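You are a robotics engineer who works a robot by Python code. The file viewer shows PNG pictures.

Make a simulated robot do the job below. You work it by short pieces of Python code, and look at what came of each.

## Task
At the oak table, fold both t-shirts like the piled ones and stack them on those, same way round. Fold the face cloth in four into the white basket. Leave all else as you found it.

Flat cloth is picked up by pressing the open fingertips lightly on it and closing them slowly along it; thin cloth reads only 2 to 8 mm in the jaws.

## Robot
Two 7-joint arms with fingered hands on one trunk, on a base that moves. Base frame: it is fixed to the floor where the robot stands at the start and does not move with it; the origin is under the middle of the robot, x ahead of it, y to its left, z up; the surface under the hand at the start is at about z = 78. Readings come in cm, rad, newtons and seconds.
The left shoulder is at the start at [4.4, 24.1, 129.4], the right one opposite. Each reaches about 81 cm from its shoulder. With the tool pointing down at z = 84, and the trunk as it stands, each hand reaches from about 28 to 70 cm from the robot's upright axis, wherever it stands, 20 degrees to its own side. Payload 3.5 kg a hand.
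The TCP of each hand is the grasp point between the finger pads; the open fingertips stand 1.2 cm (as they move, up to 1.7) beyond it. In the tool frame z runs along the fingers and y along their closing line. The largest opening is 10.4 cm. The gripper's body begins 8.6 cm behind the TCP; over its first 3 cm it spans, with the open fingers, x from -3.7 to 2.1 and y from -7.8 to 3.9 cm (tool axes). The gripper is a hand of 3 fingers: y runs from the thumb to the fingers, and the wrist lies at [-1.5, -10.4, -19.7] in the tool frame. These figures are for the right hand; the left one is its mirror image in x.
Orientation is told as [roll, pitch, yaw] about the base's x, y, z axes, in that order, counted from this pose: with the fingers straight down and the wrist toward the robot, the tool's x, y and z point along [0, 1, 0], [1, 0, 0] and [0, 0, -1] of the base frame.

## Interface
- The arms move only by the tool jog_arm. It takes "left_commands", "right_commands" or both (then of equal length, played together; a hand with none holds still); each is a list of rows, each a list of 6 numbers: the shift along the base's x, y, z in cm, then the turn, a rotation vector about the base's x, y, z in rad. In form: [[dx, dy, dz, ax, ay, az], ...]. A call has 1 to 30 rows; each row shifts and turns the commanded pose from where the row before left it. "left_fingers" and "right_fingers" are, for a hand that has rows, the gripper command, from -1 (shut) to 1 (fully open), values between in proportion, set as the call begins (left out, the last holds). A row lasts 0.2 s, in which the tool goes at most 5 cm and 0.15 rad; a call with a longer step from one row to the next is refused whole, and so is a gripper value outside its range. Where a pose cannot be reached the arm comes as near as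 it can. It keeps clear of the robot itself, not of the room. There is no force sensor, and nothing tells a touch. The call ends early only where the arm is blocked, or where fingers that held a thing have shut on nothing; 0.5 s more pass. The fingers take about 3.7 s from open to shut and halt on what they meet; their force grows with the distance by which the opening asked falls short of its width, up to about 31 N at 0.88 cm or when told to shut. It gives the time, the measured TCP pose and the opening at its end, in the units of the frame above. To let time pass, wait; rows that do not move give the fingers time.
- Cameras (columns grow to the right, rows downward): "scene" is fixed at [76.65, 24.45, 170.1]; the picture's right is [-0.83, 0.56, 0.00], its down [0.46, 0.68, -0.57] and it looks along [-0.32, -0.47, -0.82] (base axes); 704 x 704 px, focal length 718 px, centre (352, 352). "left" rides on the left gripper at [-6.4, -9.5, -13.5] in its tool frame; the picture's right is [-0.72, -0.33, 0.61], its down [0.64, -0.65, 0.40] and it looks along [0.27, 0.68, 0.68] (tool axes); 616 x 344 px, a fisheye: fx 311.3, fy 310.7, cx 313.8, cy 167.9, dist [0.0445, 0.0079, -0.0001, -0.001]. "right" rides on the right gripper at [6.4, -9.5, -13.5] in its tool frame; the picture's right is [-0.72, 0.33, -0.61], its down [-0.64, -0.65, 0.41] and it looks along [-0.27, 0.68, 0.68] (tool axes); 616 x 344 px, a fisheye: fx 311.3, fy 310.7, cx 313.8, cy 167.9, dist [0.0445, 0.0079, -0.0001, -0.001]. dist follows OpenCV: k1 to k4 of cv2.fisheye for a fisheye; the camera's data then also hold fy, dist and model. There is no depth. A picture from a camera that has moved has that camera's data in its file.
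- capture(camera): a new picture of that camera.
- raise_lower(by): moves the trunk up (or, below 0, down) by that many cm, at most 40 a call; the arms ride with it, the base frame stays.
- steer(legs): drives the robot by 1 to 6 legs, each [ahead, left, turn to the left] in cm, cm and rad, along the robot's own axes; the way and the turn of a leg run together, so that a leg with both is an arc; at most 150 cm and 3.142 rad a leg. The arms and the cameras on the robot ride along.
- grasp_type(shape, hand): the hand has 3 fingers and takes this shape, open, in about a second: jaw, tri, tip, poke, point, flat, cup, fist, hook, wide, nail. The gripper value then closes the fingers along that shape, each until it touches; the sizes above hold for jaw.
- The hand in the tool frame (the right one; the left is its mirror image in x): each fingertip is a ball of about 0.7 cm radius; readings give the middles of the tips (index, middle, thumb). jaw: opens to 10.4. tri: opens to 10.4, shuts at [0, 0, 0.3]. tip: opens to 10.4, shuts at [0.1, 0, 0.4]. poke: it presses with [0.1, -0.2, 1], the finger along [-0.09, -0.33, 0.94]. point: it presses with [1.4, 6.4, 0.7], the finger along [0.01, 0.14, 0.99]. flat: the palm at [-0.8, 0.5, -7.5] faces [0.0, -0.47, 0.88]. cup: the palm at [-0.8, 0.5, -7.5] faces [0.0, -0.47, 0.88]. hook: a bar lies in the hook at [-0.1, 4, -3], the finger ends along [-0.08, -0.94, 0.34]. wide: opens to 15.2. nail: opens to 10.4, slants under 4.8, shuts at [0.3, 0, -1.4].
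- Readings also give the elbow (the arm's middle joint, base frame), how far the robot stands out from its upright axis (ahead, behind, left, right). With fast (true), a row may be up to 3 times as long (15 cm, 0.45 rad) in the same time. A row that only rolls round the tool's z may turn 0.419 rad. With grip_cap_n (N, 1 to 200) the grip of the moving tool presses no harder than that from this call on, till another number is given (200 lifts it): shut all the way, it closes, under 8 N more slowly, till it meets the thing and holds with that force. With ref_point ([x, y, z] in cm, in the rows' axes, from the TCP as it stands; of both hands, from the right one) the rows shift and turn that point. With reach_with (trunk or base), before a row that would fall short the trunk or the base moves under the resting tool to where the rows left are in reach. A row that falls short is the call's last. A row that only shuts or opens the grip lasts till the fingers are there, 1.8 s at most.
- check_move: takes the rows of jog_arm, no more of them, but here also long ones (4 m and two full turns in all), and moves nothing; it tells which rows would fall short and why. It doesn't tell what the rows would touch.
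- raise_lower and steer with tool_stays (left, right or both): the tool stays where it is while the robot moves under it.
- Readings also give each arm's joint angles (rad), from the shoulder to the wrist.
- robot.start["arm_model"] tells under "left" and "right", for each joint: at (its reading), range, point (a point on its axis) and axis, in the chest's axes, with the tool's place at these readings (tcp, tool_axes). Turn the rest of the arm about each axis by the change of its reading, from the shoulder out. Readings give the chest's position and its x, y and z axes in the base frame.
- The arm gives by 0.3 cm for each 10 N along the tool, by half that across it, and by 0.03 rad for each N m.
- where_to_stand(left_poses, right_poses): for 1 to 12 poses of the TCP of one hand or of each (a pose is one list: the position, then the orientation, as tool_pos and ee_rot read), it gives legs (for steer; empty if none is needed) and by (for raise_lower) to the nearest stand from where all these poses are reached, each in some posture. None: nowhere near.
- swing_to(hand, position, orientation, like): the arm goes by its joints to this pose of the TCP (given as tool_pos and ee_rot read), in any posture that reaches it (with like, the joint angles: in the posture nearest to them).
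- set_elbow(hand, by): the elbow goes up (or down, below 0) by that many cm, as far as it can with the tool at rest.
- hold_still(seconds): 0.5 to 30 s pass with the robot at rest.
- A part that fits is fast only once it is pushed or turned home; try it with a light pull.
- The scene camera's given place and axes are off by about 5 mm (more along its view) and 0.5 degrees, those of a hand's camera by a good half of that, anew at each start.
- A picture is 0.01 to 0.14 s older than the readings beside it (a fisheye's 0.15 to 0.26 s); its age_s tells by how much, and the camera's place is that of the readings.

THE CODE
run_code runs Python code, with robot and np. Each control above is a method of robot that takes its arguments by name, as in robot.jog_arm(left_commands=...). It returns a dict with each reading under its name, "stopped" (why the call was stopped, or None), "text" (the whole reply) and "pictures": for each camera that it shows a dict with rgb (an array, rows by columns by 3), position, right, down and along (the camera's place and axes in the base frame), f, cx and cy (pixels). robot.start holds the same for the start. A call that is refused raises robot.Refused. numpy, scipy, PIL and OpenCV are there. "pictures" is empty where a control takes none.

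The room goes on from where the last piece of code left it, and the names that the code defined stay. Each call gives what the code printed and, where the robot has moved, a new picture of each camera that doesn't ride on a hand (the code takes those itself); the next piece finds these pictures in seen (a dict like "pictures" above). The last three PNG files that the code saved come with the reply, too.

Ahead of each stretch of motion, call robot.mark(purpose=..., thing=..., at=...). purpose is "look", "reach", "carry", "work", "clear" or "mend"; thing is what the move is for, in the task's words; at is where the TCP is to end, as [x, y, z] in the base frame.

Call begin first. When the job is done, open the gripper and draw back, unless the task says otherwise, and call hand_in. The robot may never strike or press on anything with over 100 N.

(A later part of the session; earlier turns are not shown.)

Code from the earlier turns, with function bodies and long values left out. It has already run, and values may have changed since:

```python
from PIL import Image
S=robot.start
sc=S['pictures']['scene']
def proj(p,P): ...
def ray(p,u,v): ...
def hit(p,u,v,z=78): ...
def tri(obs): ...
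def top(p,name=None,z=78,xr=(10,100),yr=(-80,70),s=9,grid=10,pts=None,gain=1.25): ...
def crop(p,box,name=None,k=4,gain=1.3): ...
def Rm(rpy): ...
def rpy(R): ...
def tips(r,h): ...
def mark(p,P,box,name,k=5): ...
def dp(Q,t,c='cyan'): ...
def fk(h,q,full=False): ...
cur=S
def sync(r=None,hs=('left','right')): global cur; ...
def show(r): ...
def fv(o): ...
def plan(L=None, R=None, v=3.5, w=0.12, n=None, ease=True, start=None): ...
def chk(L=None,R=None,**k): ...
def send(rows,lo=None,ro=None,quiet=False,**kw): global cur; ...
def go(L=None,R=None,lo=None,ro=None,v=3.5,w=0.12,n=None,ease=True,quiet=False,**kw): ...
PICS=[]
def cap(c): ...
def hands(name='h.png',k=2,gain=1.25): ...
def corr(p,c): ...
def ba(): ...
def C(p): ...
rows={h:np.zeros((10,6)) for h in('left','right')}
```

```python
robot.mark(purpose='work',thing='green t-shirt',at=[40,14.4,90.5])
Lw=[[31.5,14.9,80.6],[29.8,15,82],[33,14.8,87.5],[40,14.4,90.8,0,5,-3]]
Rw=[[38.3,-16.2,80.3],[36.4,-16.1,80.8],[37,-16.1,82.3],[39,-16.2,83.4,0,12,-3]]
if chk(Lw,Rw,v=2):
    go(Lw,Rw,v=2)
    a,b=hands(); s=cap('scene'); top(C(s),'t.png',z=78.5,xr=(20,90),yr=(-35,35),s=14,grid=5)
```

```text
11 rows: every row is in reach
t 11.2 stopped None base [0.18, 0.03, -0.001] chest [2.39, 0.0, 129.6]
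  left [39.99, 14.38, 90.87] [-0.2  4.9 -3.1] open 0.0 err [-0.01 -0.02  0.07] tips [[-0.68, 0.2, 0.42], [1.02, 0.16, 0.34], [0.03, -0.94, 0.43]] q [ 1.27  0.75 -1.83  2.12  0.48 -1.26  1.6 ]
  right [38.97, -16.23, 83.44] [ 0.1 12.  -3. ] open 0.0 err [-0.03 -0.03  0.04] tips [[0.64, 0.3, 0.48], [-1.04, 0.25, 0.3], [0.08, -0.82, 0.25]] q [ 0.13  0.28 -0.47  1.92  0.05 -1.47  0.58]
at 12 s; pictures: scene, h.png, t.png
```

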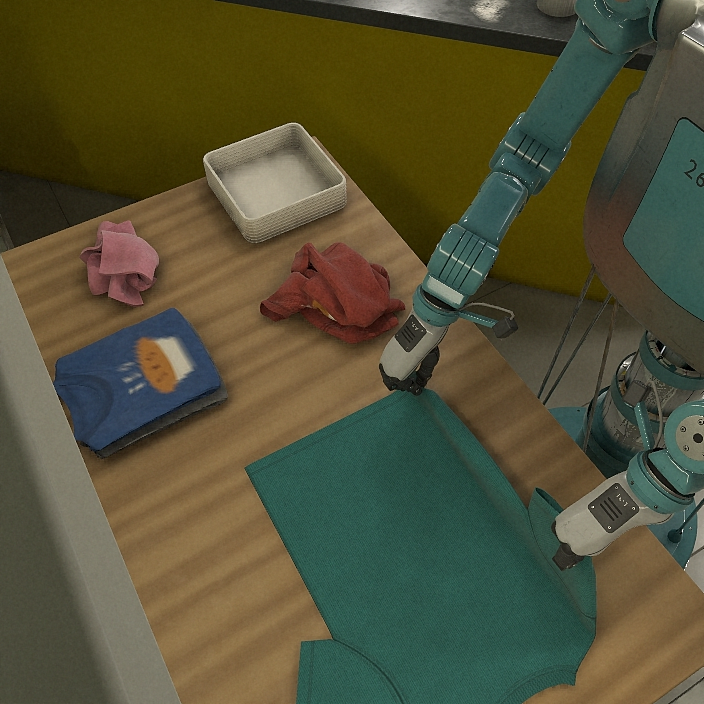

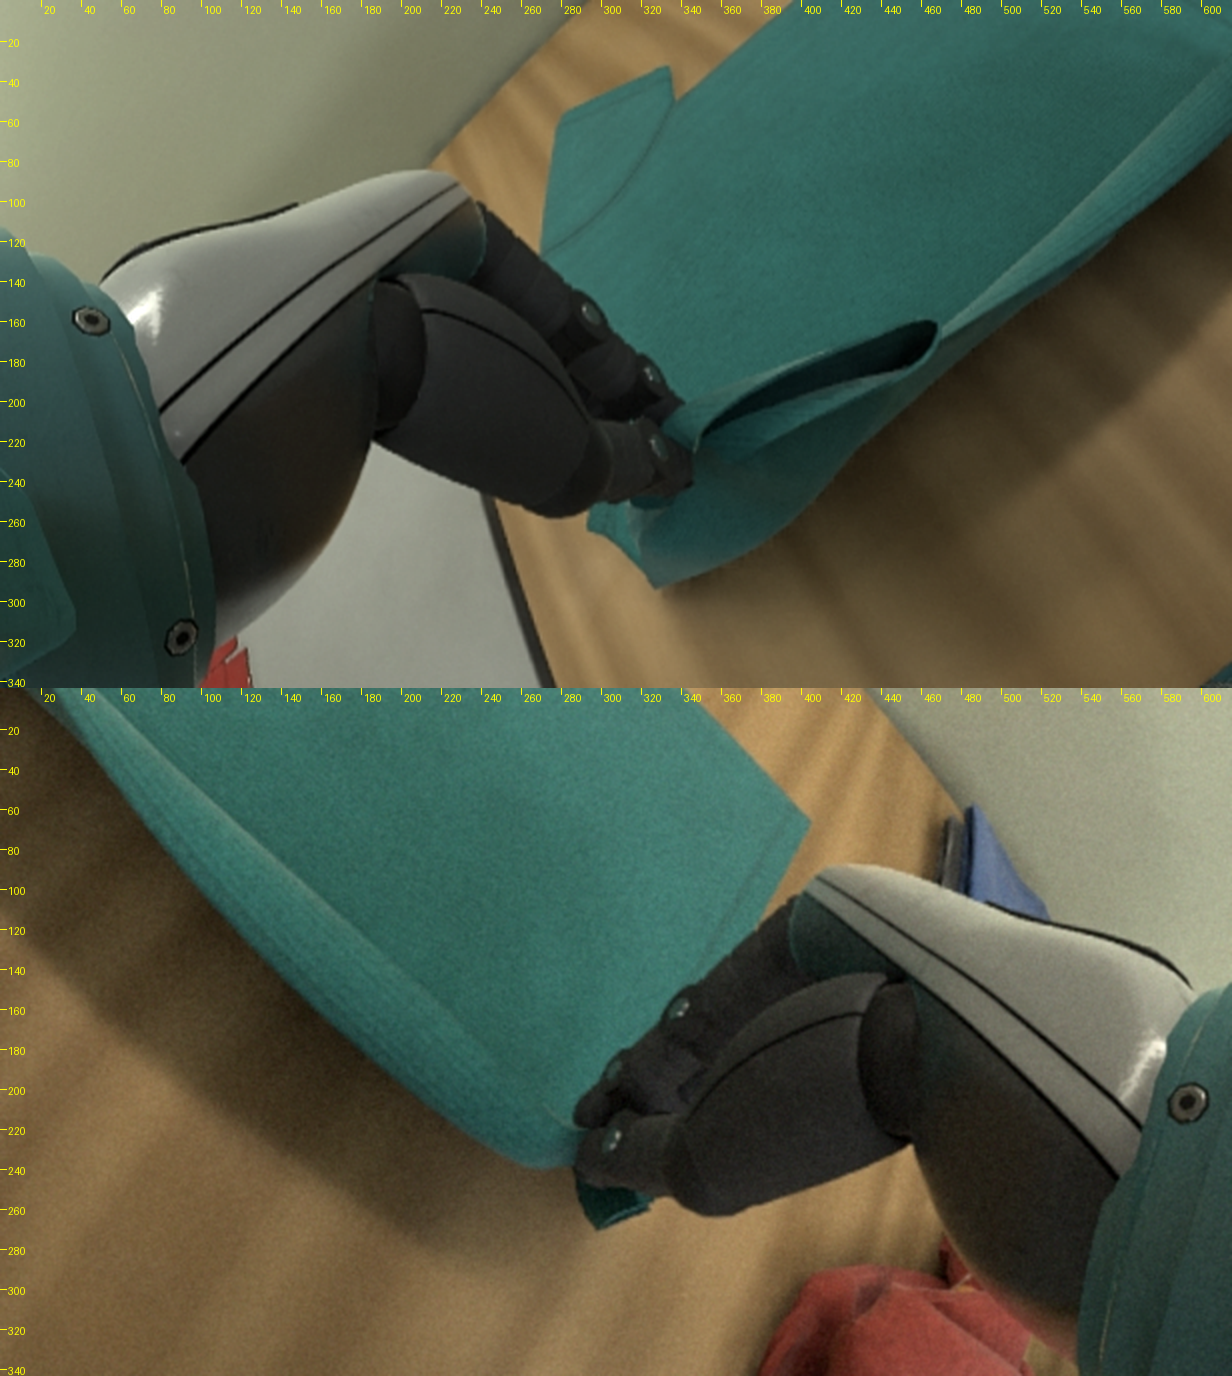

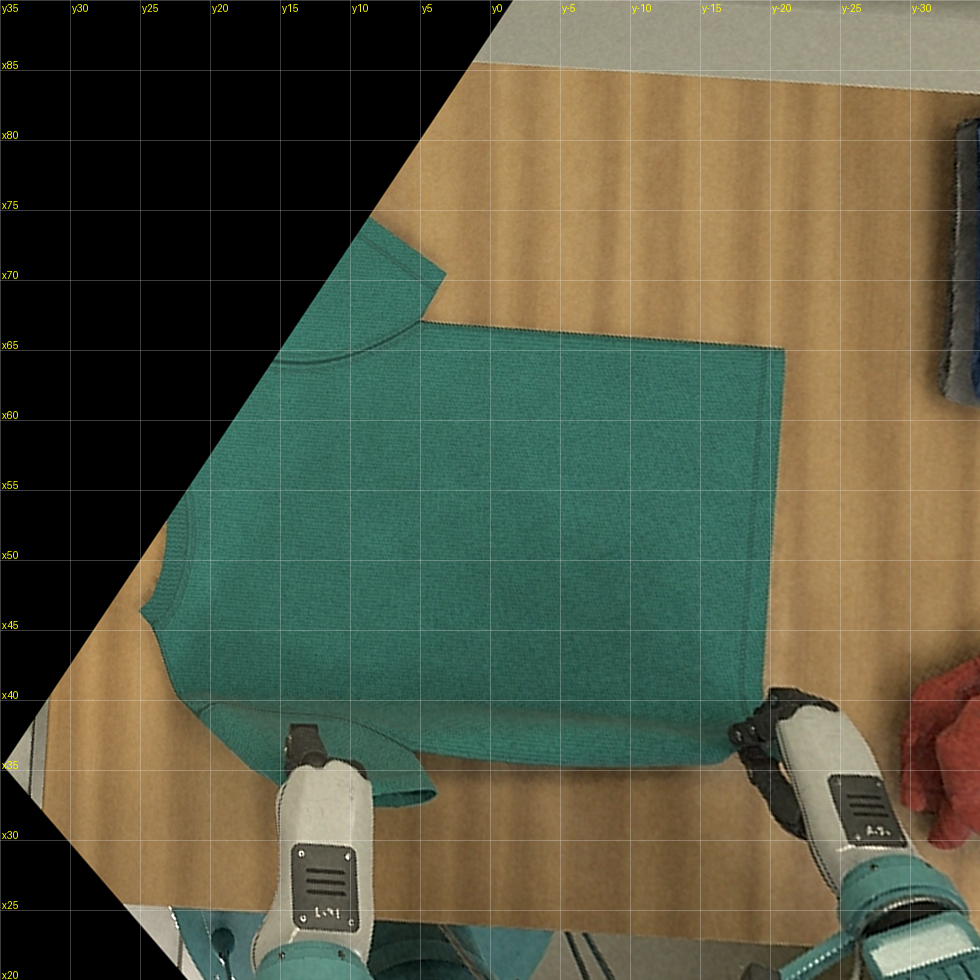

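```python
robot.mark(purpose='work',thing='green t-shirt',at=[53.8,13.6,81.2])
Lw=[[47,14,89.3,0,12,-3],[52,13.7,85,0,18,-3],[53.8,13.6,81.2,0,20,-3]]
Rw=[[41.3,-16.3,83.2,0,22,-3],[42.9,-16.4,82.1,0,30,-3],[43.5,-16.5,80.9,0,35,-3]]
if chk(Lw,Rw,v=2):
    go(Lw,Rw,v=2)
    a,b=hands(); s=cap('scene'); top(C(s),'t.png',z=79,xr=(20,90),yr=(-35,35),s=14,grid=5)
```

```text
11 rows: every row is in reach
t 14.4 stopped None base [0.18, 0.03, -0.001] chest [2.39, 0.0, 129.61]
  left [53.82, 13.58, 81.18] [ 0.2 20.1 -3.1] open 0.0 err [ 0.02 -0.02 -0.02] tips [[-0.68, 0.2, 0.42], [1.02, 0.16, 0.34], [-0.02, -0.95, 0.38]] q [ 1.22  0.29 -1.78  0.96  1.15 -0.87  0.85]
  right [43.45, -16.53, 80.87] [ 0.  34.7 -3.1] open 0.0 err [-0.05 -0.03 -0.03] tips [[0.64, 0.3, 0.48], [-1.02, 0.24, 0.42], [-0.02, -0.72, 0.36]] q [ 0.55  0.22 -0.55  1.3   0.4  -1.59  0.5 ]
at 14 s; pictures: scene, h.png, t.png
```

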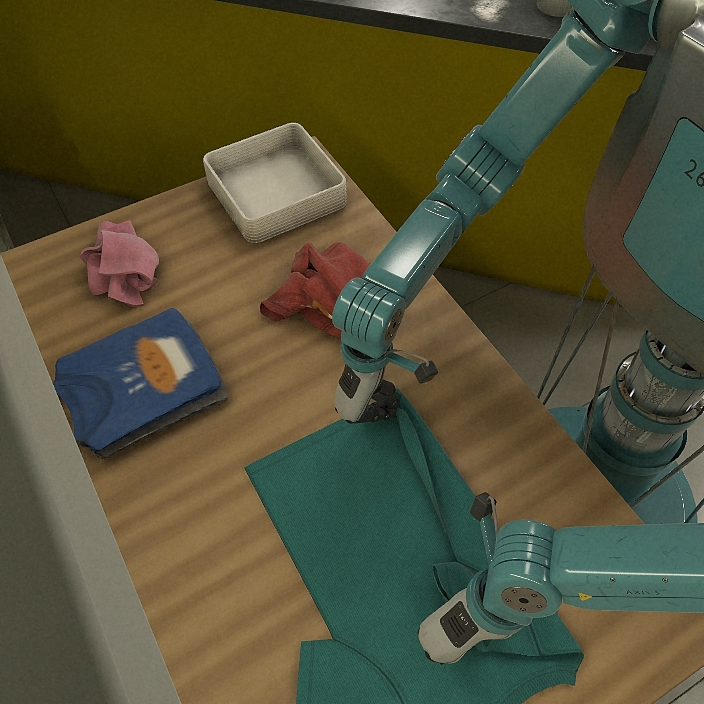

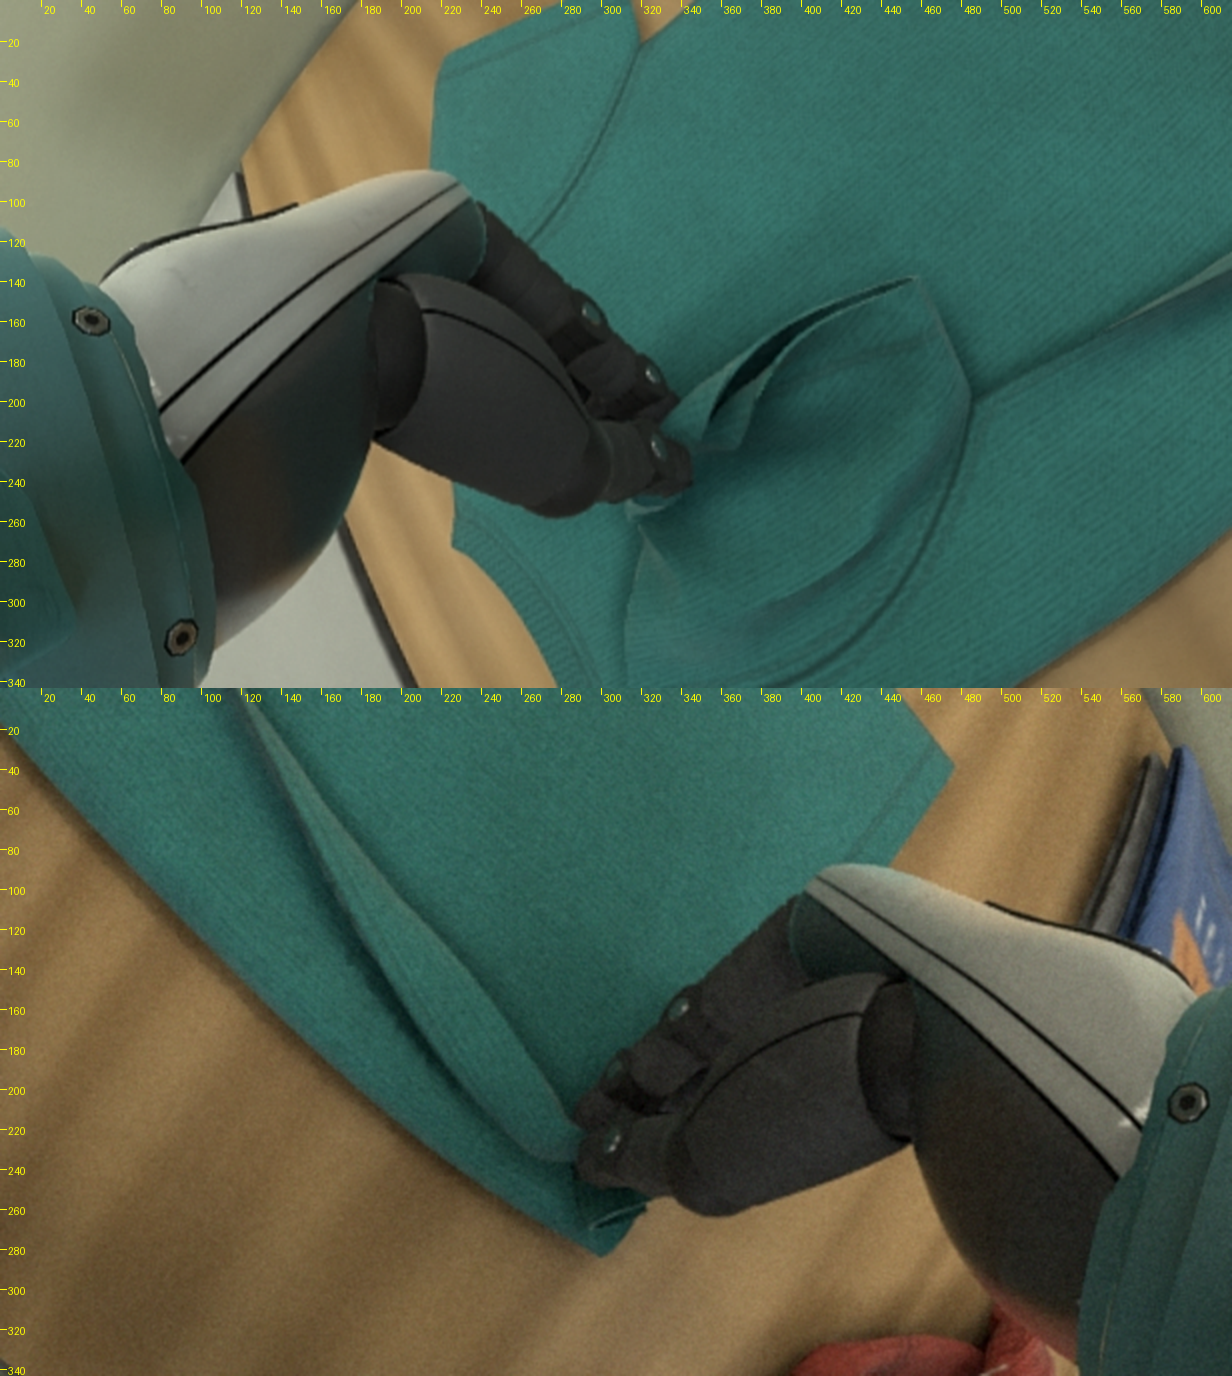

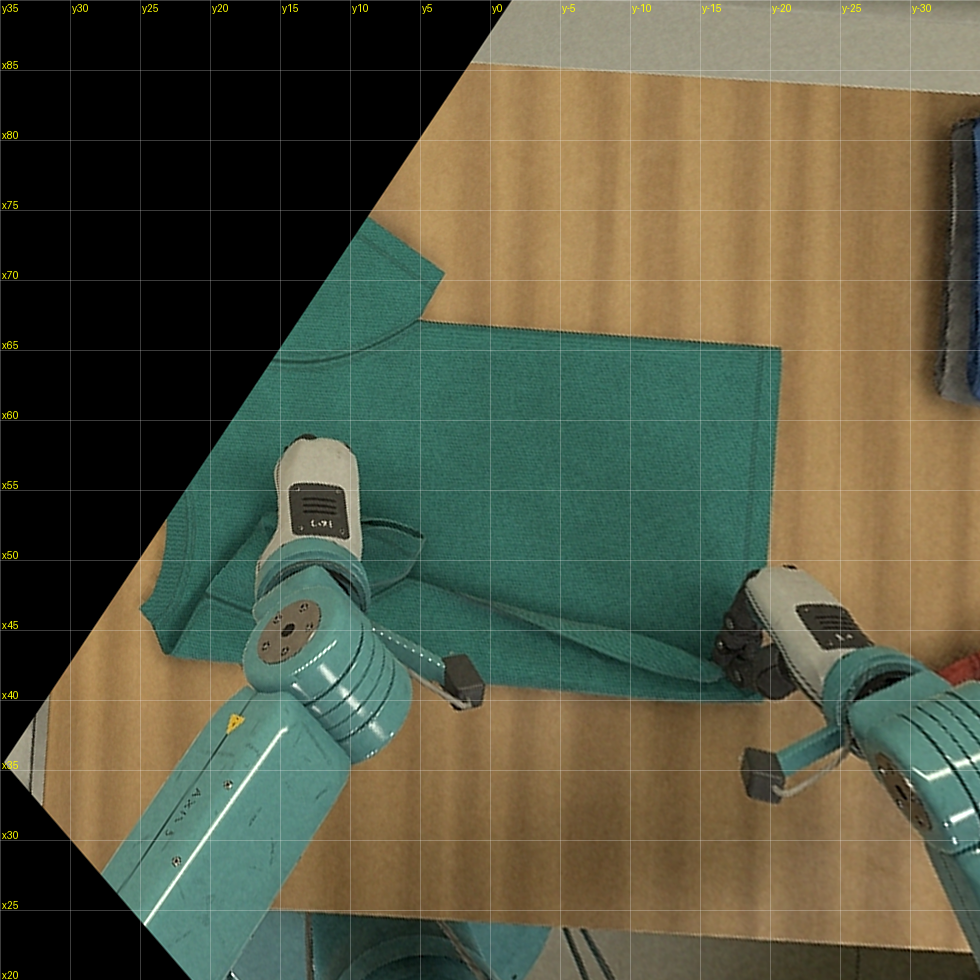

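```python
robot.mark(purpose='clear',thing='green t-shirt',at=[56,13.5,81.5])
go([[54.3,13.6,81.2],[56,13.5,81.3,0,10,-3]],[[44,-16.5,80.9],[46,-16.6,80.8,0,22,-3]],lo=3,ro=3,n=6)
a,b=hands()
```

```text
t 16.0 stopped None base [0.18, 0.03, -0.001] chest [2.39, -0.01, 129.61]
  left [56.02, 13.4, 81.35] [-0.1  9.9 -3.1] open 3.01 err [ 0.02 -0.1   0.05] tips [[-0.66, 2.27, 0.34], [1.15, 2.19, 0.38], [-0.02, -2.28, 0.32]] q [ 1.21  0.33 -1.8   1.06  0.89 -0.77  1.07]
  right [45.98, -16.64, 80.84] [ 0.  21.8 -3. ] open 3.2 err [-0.02 -0.04  0.04] tips [[0.59, 2.23, 0.4], [-1.07, 2.14, 0.43], [-0.05, -2.4, 0.34]] q [ 0.48  0.26 -0.56  1.43  0.29 -1.43  0.55]
at 16 s; pictures: scene, h.png
```

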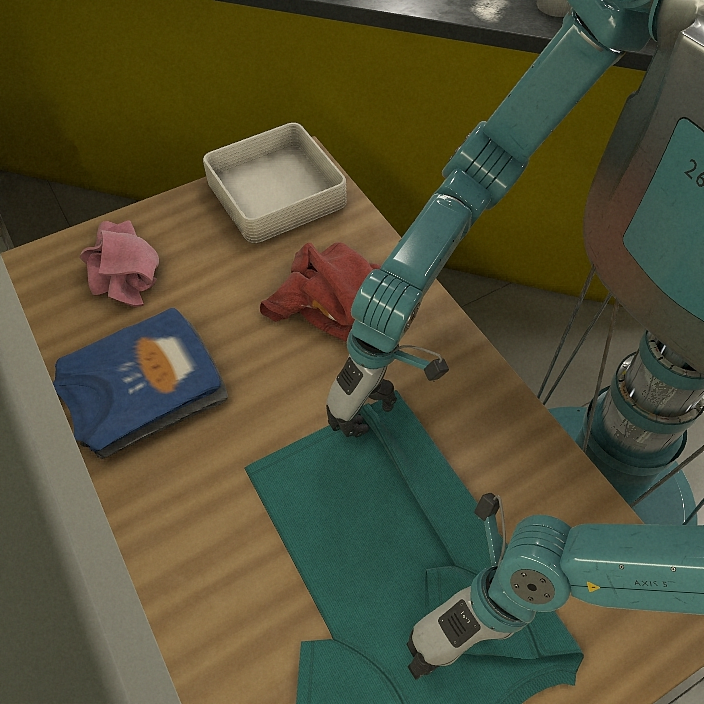

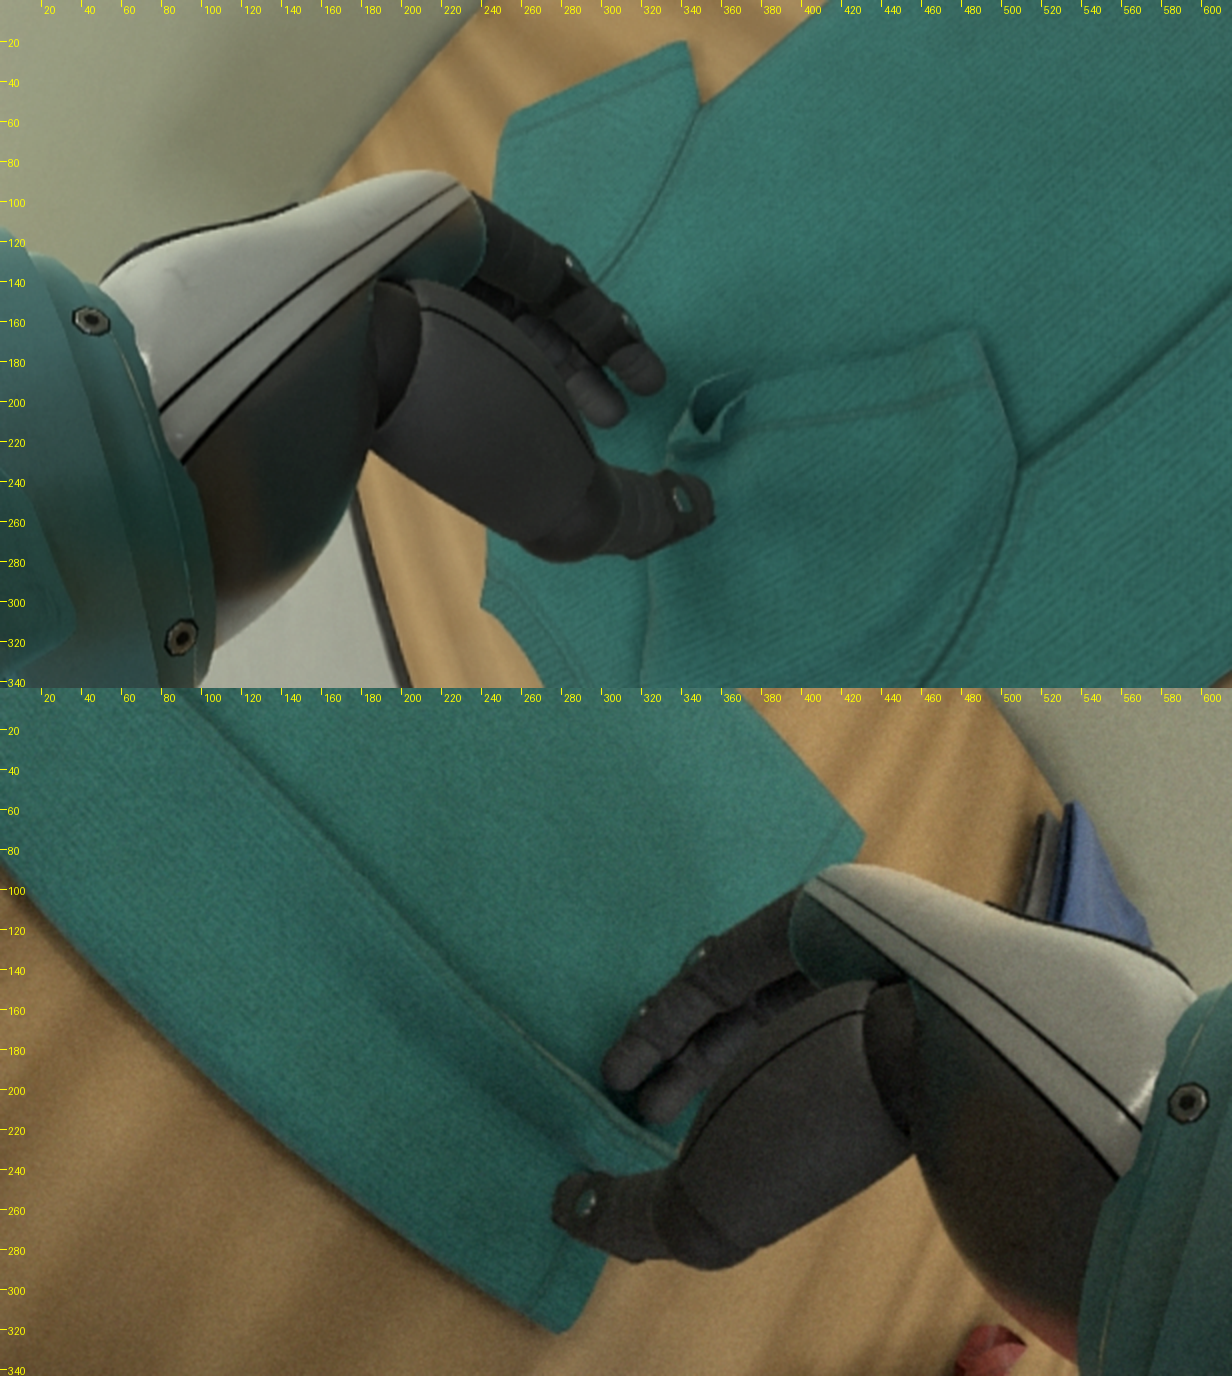

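```python
robot.mark(purpose='clear',thing='green t-shirt',at=[60,14,87])
go([[57,13.5,83.5],[60,14,87,0,0,-3]],[[47.5,-16.7,82.5],[54,-15,87,0,0,-3]],lo=5,ro=5,v=3)
sA=cap('scene')
robot.mark(purpose='reach',thing='green t-shirt',at=[60,14,87])
r=robot.raise_lower(by=-15,tool_stays='both'); sync(r); show(r); print(r['chest axes'],r['stands out'],r['left_elbow'],r['right_elbow'])
sB=cap('scene')
I=Image.new('RGB',(1224,1320)); I.paste(crop(sA,(500,0,704,440),None,3,1.7),(0,0)); I.paste(crop(sB,(500,0,704,440),None,3,1.7),(612,0)); I.save('a.png')
```

```text
t 17.7 stopped None base [0.18, 0.03, -0.001] chest [2.4, -0.01, 129.55]
  left [60.03, 13.94, 86.99] [-0.1  0.  -3.1] open 4.83 err [ 0.03 -0.06 -0.01] tips [[-0.57, 3.23, 0.4], [1.08, 3.18, 0.43], [0.02, -3.35, 0.3]] q [ 1.29  0.4  -1.79  1.19  0.72 -0.77  1.22]
  right [53.96, -15.01, 87.06] [ 0.  0. -3.] open 4.96 err [-0.04 -0.01  0.06] tips [[0.63, 3.25, 0.41], [-1.1, 3.17, 0.39], [0.03, -3.29, 0.31]] q [ 0.51  0.25 -0.59  1.53  0.07 -1.25  0.64]
t 20.6 stopped None base [0.18, 0.03, -0.001] chest [6.44, 0.0, 114.82]
  left [60.0, 13.99, 87.03] [-0.1  0.  -3.1] open 4.83 err [0. 0. 0.] tips [[-0.57, 3.23, 0.4], [1.08, 3.18, 0.43], [0.02, -3.35, 0.3]] q [ 1.66  0.61 -1.69  1.7   0.86 -1.12  1.23]
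  right [54.0, -15.01, 87.05] [ 0.   0.  -3.1] open 4.96 err [0. 0. 0.] tips [[0.63, 3.25, 0.41], [-1.1, 3.17, 0.39], [0.03, -3.29, 0.31]] q [ 0.73  0.27 -0.51  1.97  0.16 -1.77  0.62]
[[0.9839, 0.0, -0.1786], [0.0, 1.0, 0.0], [0.1786, 0.0, 0.9839]] [67.0, 24.0, 46.0, 37.0] [34.5, 39.1, 111.6] [26.0, -30.7, 90.7]
at 21 s; pictures: scene, a.png
```

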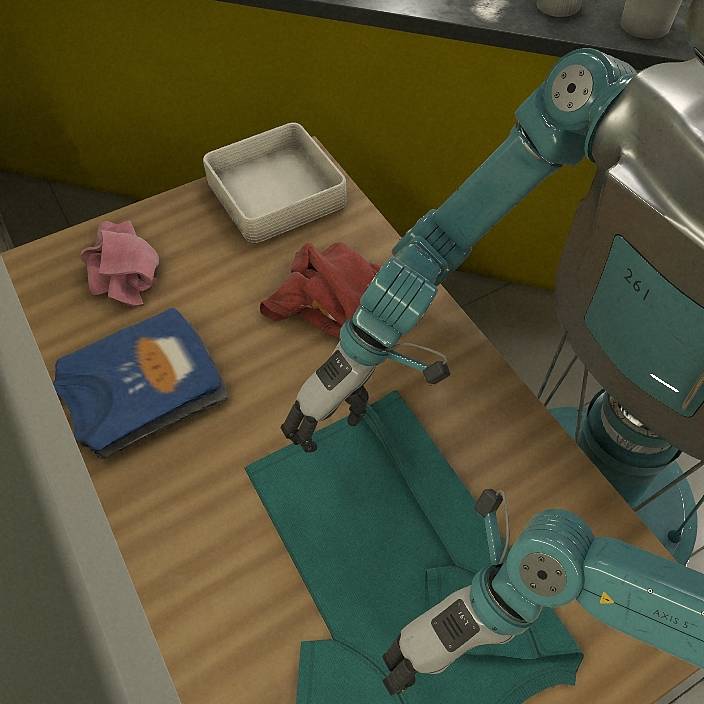

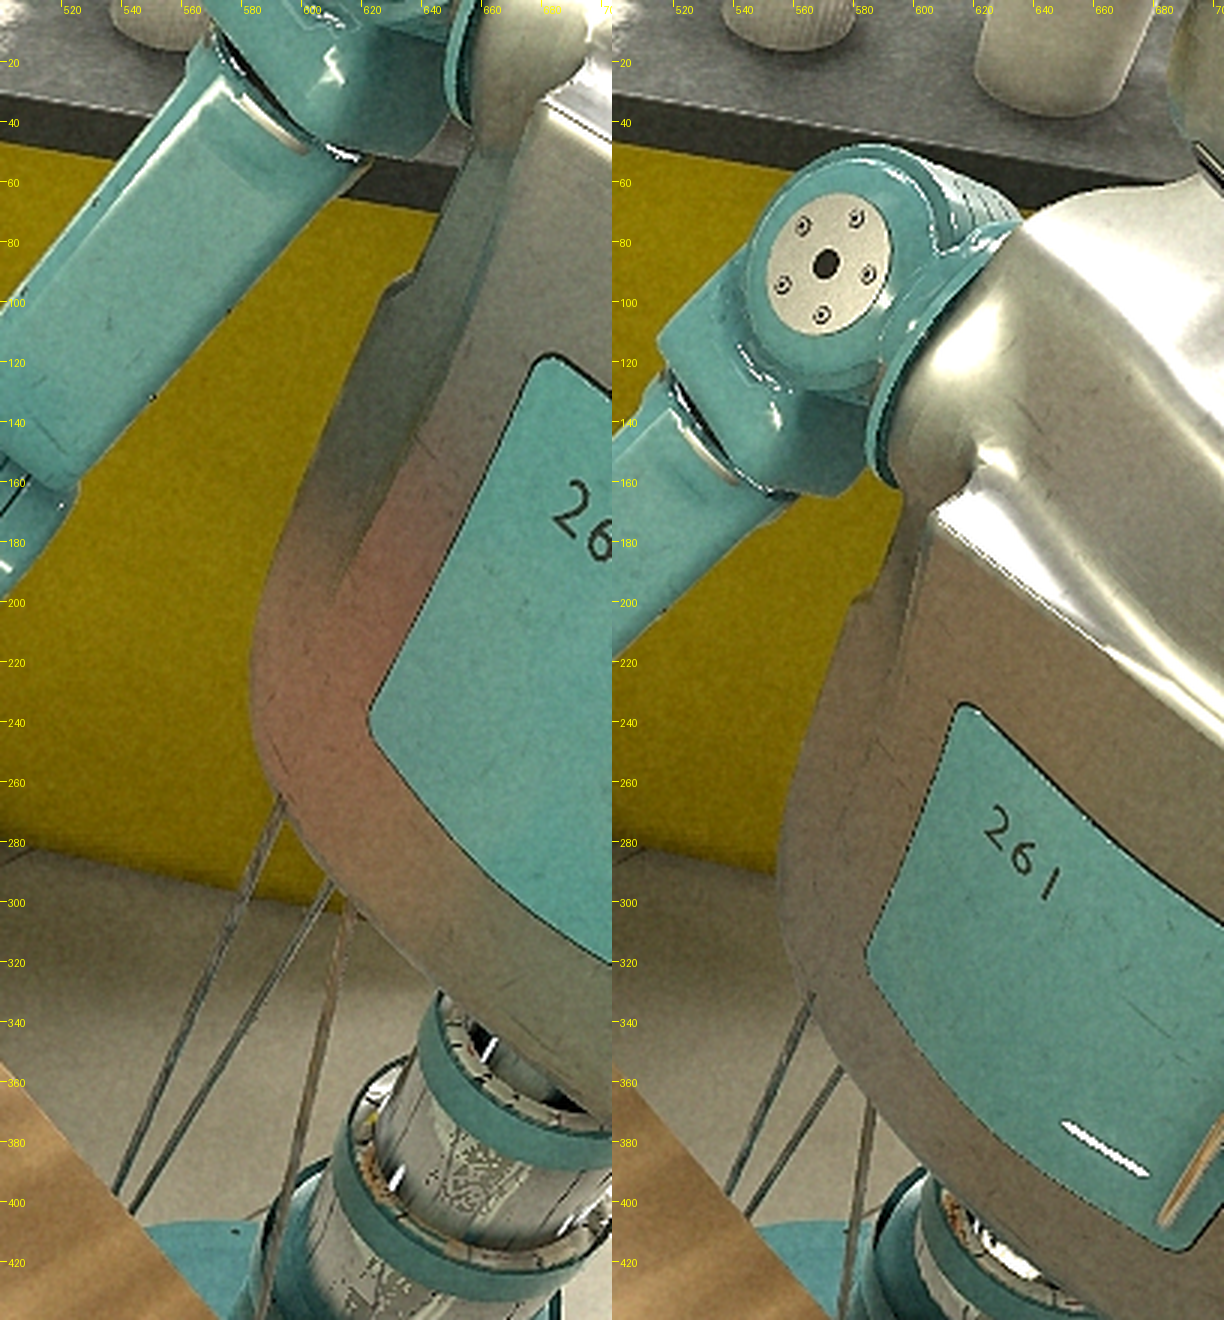

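```python
def inchest(p):
    q=C(p); r=p['r']; A=np.array(r['chest axes']); c=np.array(r['chest position'])
    q=dict(q); q['position']=A@(q['position']-c)
    for k in('right','down','along'): q[k]=A@q[k]
    return q
for o in([(inchest(sA),622,240),(inchest(sB),584,317)],[(inchest(sA),682,117),(inchest(sB),617,233)],[(inchest(sA),688,174),(inchest(sB),626,278)]):
    X,e=tri(o); print(X.round(1),e,(np.array(cur['chest axes']).T@X+cur['chest position']).round(1))
print(hit(C(sB),688,416,85))
top(C(sB),'t.png',z=78.6,xr=(10,90),yr=(-35,35),s=14,grid=5)
chk([[74.5,11.3,79.2]],[[63.9,-18.2,79.2]])
a,b=hands(); top(C(a),'t2.png',z=78.6,xr=(40,90),yr=(-15,35),s=14,grid=5)
```

```text
Traceback (most recent call last):
  File "code16", line 7, in <module>
    for o in([(inchest(sA),622,240),(inchest(sB),584,317)],[(inchest(sA),682,117),(inchest(sB),617,233)],[(inchest(sA),688,174),(inchest(sB),626,278)]):
               ~~~~~~~^^^^
  File "code16", line 3, in inchest
    q=C(p); r=p['r']; A=np.array(r['chest axes']); c=np.array(r['chest position'])
                                 ~^^^^^^^^^^^^^^
KeyError: 'chest axes'
at 21 s; pictures: none, as the robot has not moved
```

```python
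sA['r']={'chest axes':S['chest axes'],'chest position':[2.4,0,129.57]}; sB['r']=cur
def cap(c):
    r=robot.capture(camera=c); p=r['pictures'][c]; p['r']={k:v for k,v in cur.items() if k not in('pictures','text')}; p['cam']=c; PICS.append(p); return p
for o in([(inchest(sA),622,240),(inchest(sB),584,317)],[(inchest(sA),682,117),(inchest(sB),617,233)],[(inchest(sA),688,174),(inchest(sB),626,278)]):
    X,e=tri(o); print(X.round(1),e,(np.array(cur['chest axes']).T@X+cur['chest position']).round(1))
print(hit(C(sB),688,416,85))
top(C(sB),'t.png',z=78.6,xr=(10,90),yr=(-35,35),s=14,grid=5)
chk([[74.5,11.3,79.2]],[[63.9,-18.2,79.2]])
a,b=hands(); top(C(a),'t2.png',z=78.6,xr=(40,90),yr=(-15,35),s=14,grid=5)
```

```text
[ 11.6 -10.5 -26.6] [array([-0.4, -0.3]), array([0.4, 0.2])] [ 13.1 -10.5  86.5]
[10.  -9.9 -7.7] [array([-0.1, -0.1]), array([0.1, 0. ])] [ 15.   -9.9 105.5]
[ 11.   -6.2 -12.4] [array([-0.4, -0.3]), array([0.4, 0.2])] [ 15.1  -6.2 100.6]
[12.22747158  8.93011755 85.        ]
7 rows: left hand would fall short: row 7 (row 7: the arm is stretched; short by 0.5 cm and 0.0 rad; the last pose is in reach with the trunk moved by -10.0 cm; with reach_with the robot looks for a place from which the rows are in reach)
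at 21 s; pictures: scene, t.png, h.png, t2.png
```

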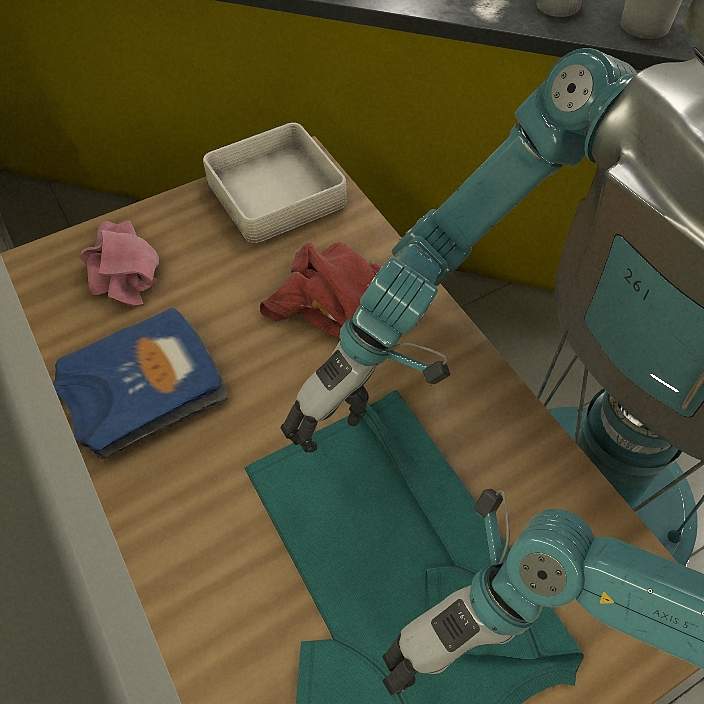

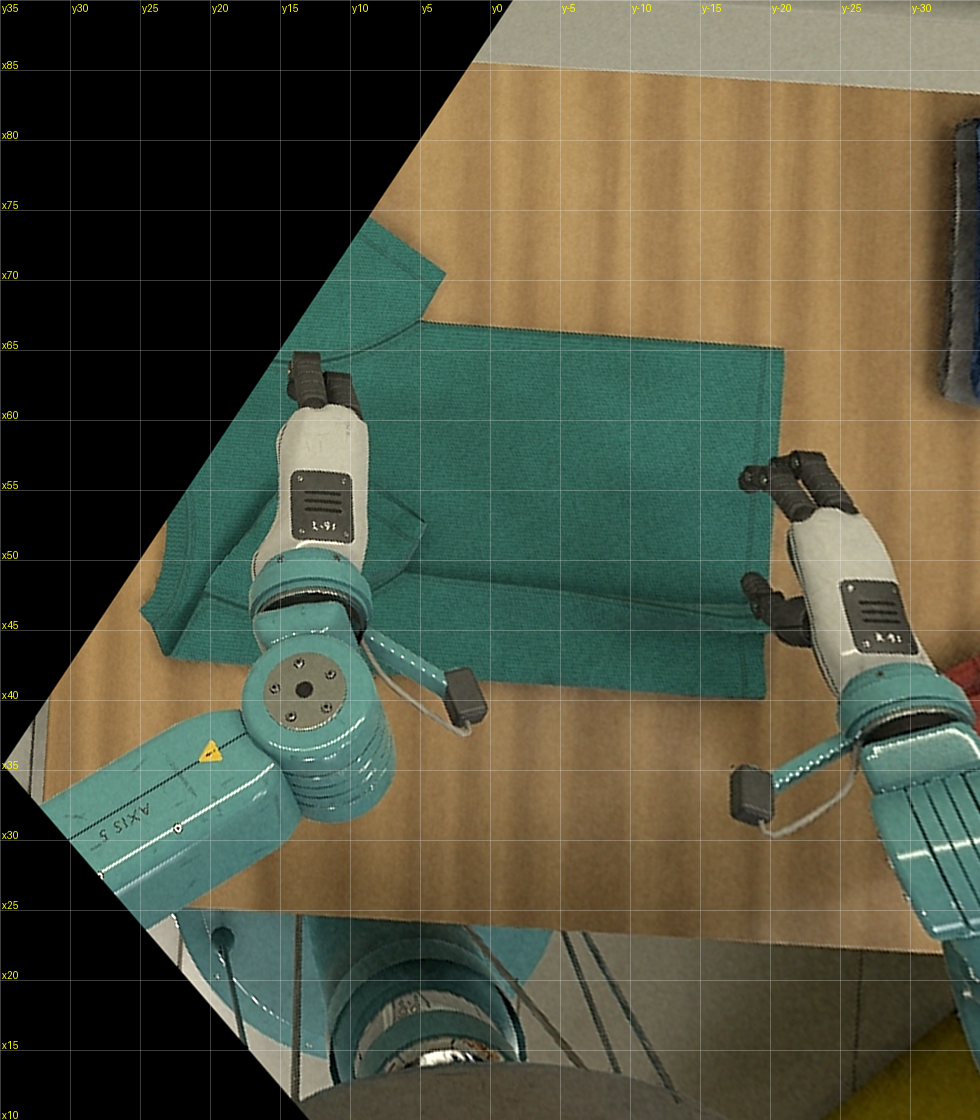

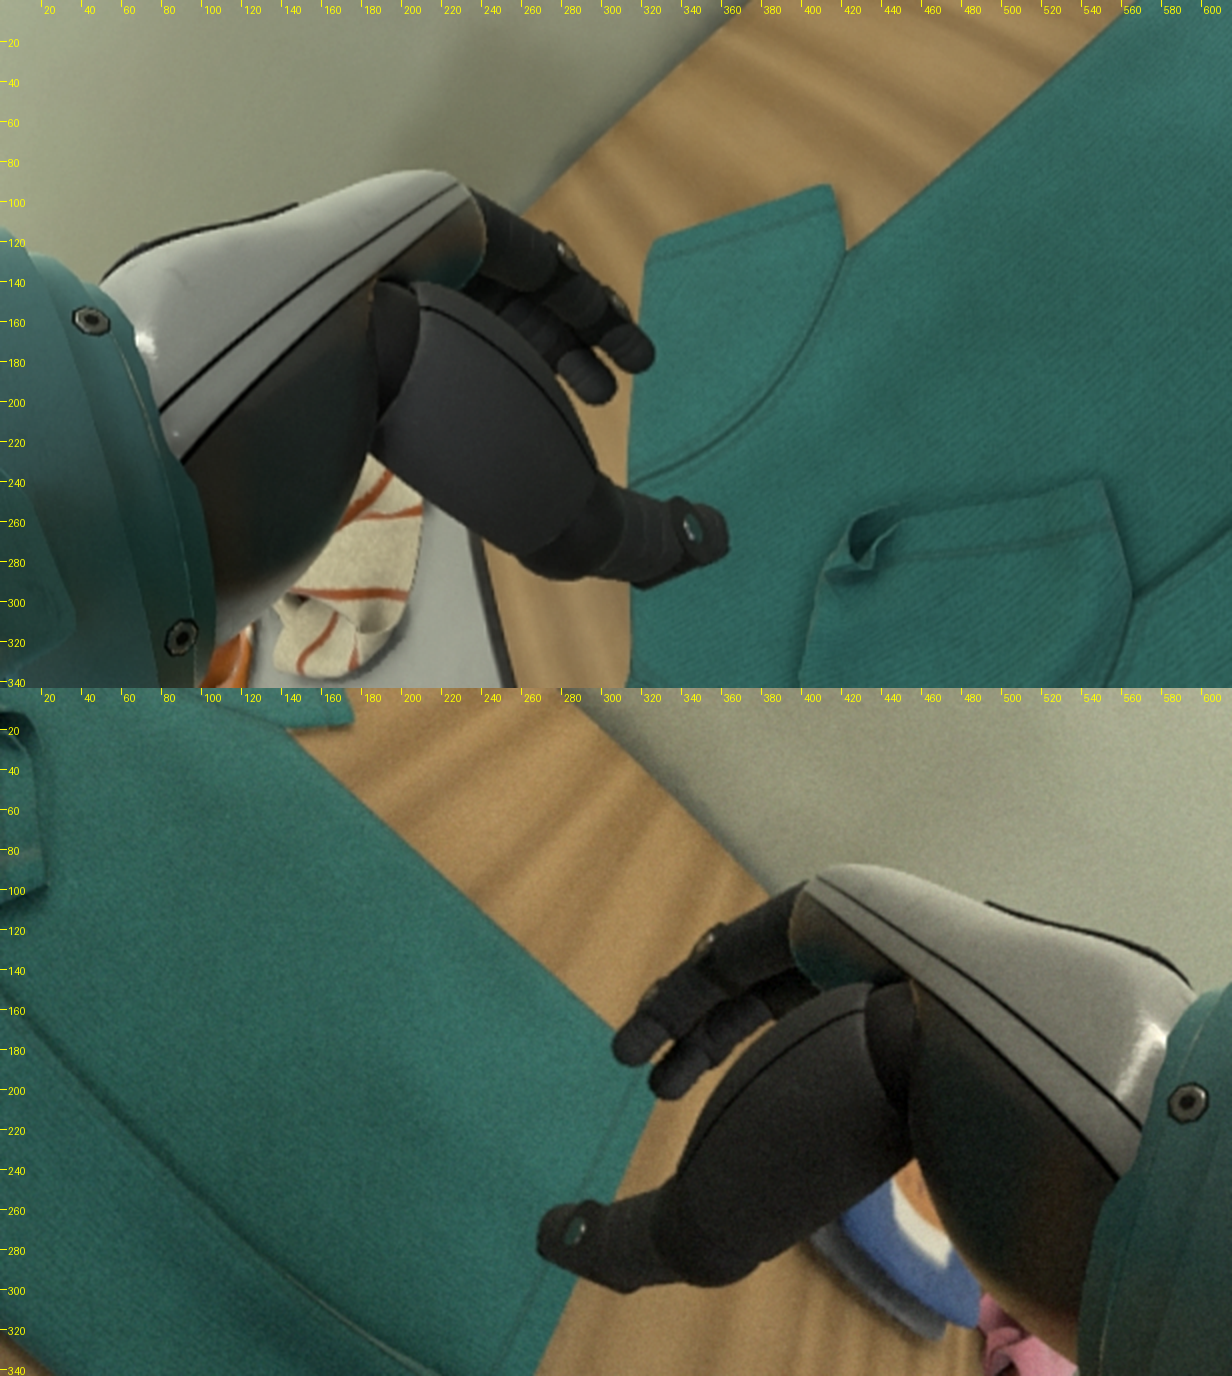

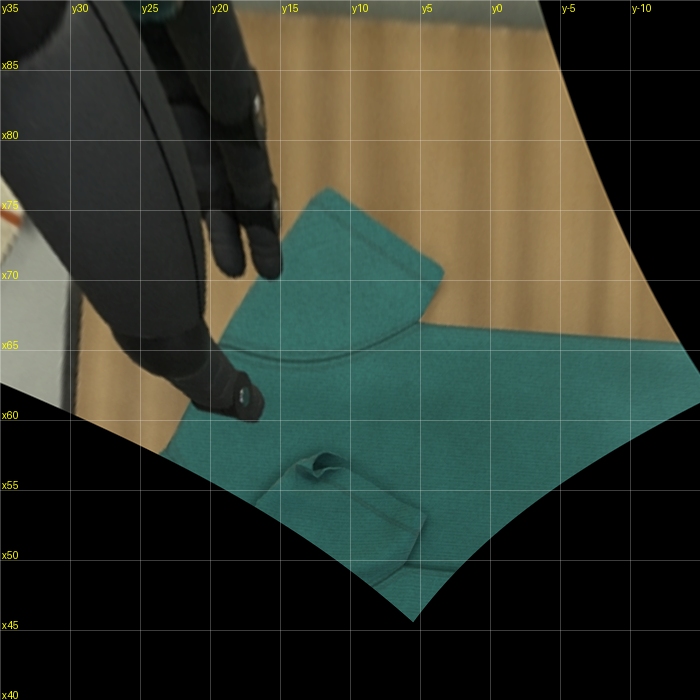

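```python
for u,v in[(0,172),(170,198),(520,290),(605,302)]: print(hit(C(sc),u,v,0).round(1))
for u,v in[(215,0),(530,50),(640,70)]: print(hit(C(sc),u,v,87).round(1))
robot.mark(purpose='reach',thing='green t-shirt',at=[65,10,87])
r=robot.set_elbow(hand='right',by=16); sync(r); print(r['right_elbow'])
r=robot.steer(legs=[[5,-4,0]]); sync(r); show(r); print(r['left_elbow'],r['right_elbow'])
chk([[74.8,11.2,79.2]],[[63.9,-18.2,79.2]])
```

```text
[  71.5 -206.9    0. ]
[  27.7 -161.8    0. ]
[-43.9 -65.1   0. ]
[-62.1 -47.3   0. ]
[  18.5 -116.5   87. ]
[-24.9 -65.1  87. ]
[-38.  -48.3  87. ]
[32.1, -41.5, 106.9]
t 23.4 stopped None base [4.94, -3.75, -0.003] chest [11.48, -4.05, 114.66]
  left [65.0, 9.94, 86.99] [ 0.   0.1 -3.1] open 4.83 err [0. 0. 0.] tips [[-0.57, 3.23, 0.4], [1.08, 3.18, 0.43], [0.02, -3.35, 0.3]] q [ 1.66  0.62 -1.69  1.7   0.86 -1.13  1.23]
  right [58.95, -19.05, 86.98] [ 0.1  0.2 -3. ] open 4.96 err [0. 0. 0.] tips [[0.63, 3.25, 0.41], [-1.1, 3.17, 0.39], [0.03, -3.29, 0.31]] q [ 1.43  0.71 -1.44  1.98  0.69 -1.43  1.34]
[39.5, 35.1, 111.5] [37.0, -45.5, 106.8]
6 rows: every row is in reach
at 23 s; pictures: scene
```

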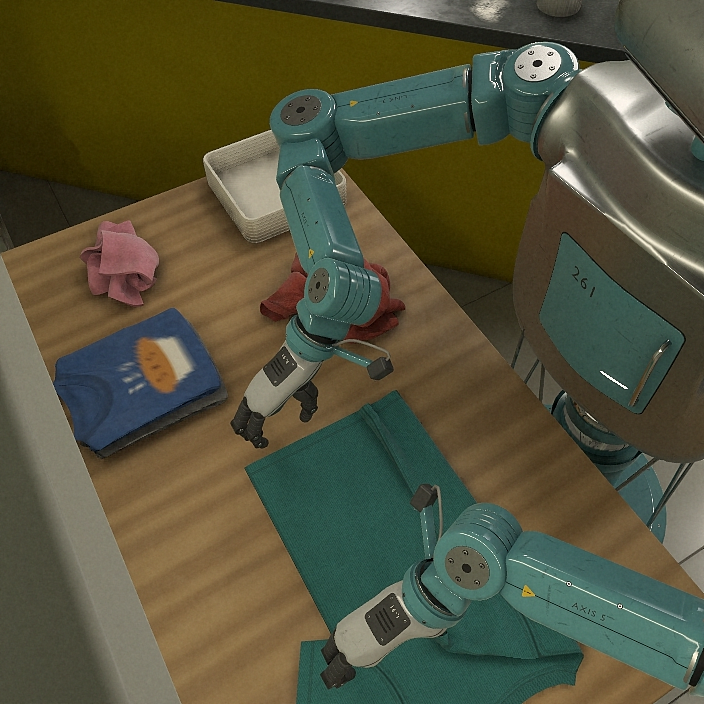

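```python
def pinch(L=None,R=None,o=5,**kw):
    # L,R: shift of the TCP (3-vector) made while the fingers close
    n=int(np.ceil(o/0.56)); rows={}
    for h,d in(('left',L),('right',R)):
        if d is None: continue
        x=np.zeros((n+1,6)); x[:n,:3]=np.array(d,float)/n; rows[h]=x
    return send(rows,lo=0 if L is not None else None,ro=0 if R is not None else None,**kw)
robot.mark(purpose='reach',thing='green t-shirt',at=[75.4,11.2,79.1])
go([[72,10.8,85],[75.4,11.2,81],[75.4,11.2,79.1]],[[62.5,-18.5,85],[64.4,-18.2,81],[64.4,-18.2,79.1]],v=2)
a,b=hands('h0.png',k=1)
robot.mark(purpose='work',thing='green t-shirt',at=[73,11.3,79.1])
pinch([-2.4,.13,0],[-2.4,.13,0])
a,b=hands()
```

```text
t 25.7 stopped None base [4.96, -3.76, -0.003] chest [11.4, -4.02, 114.71]
  left [75.37, 11.26, 79.3] [-0.1  0.1 -3.1] open 4.86 err [-0.03  0.06  0.2 ] tips [[-0.57, 3.23, 0.4], [1.08, 3.18, 0.43], [0.02, -3.35, 0.3]] q [ 1.51  0.32 -1.68  0.94  1.01 -0.79  0.84]
  right [64.42, -18.17, 79.26] [ 0.1  0.2 -3. ] open 4.99 err [0.02 0.03 0.16] tips [[0.63, 3.25, 0.41], [-1.1, 3.17, 0.39], [0.03, -3.29, 0.31]] q [ 1.32  0.56 -1.47  1.61  0.59 -1.2   1.26]
t 28.2 stopped None base [4.96, -3.76, -0.003] chest [11.36, -4.02, 114.74]
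  left [73.04, 11.24, 79.42] [-0.2 -0.1 -3.1] open 0.0 err [ 0.04 -0.09  0.32] tips [[-0.57, 0.53, 0.53], [1.08, 0.41, 0.45], [0.0, -0.95, 0.43]] q [ 1.51  0.41 -1.69  1.13  0.92 -0.84  0.97]
  right [61.99, -18.03, 79.41] [ 0.2  0.  -3. ] open 0.0 err [-0.01  0.04  0.31] tips [[0.8, 0.41, 0.42], [-1.07, 0.33, 0.5], [0.13, -1.14, 0.32]] q [ 1.31  0.6  -1.49  1.73  0.56 -1.25  1.32]
at 28 s; pictures: scene, h0.png, h.png
```

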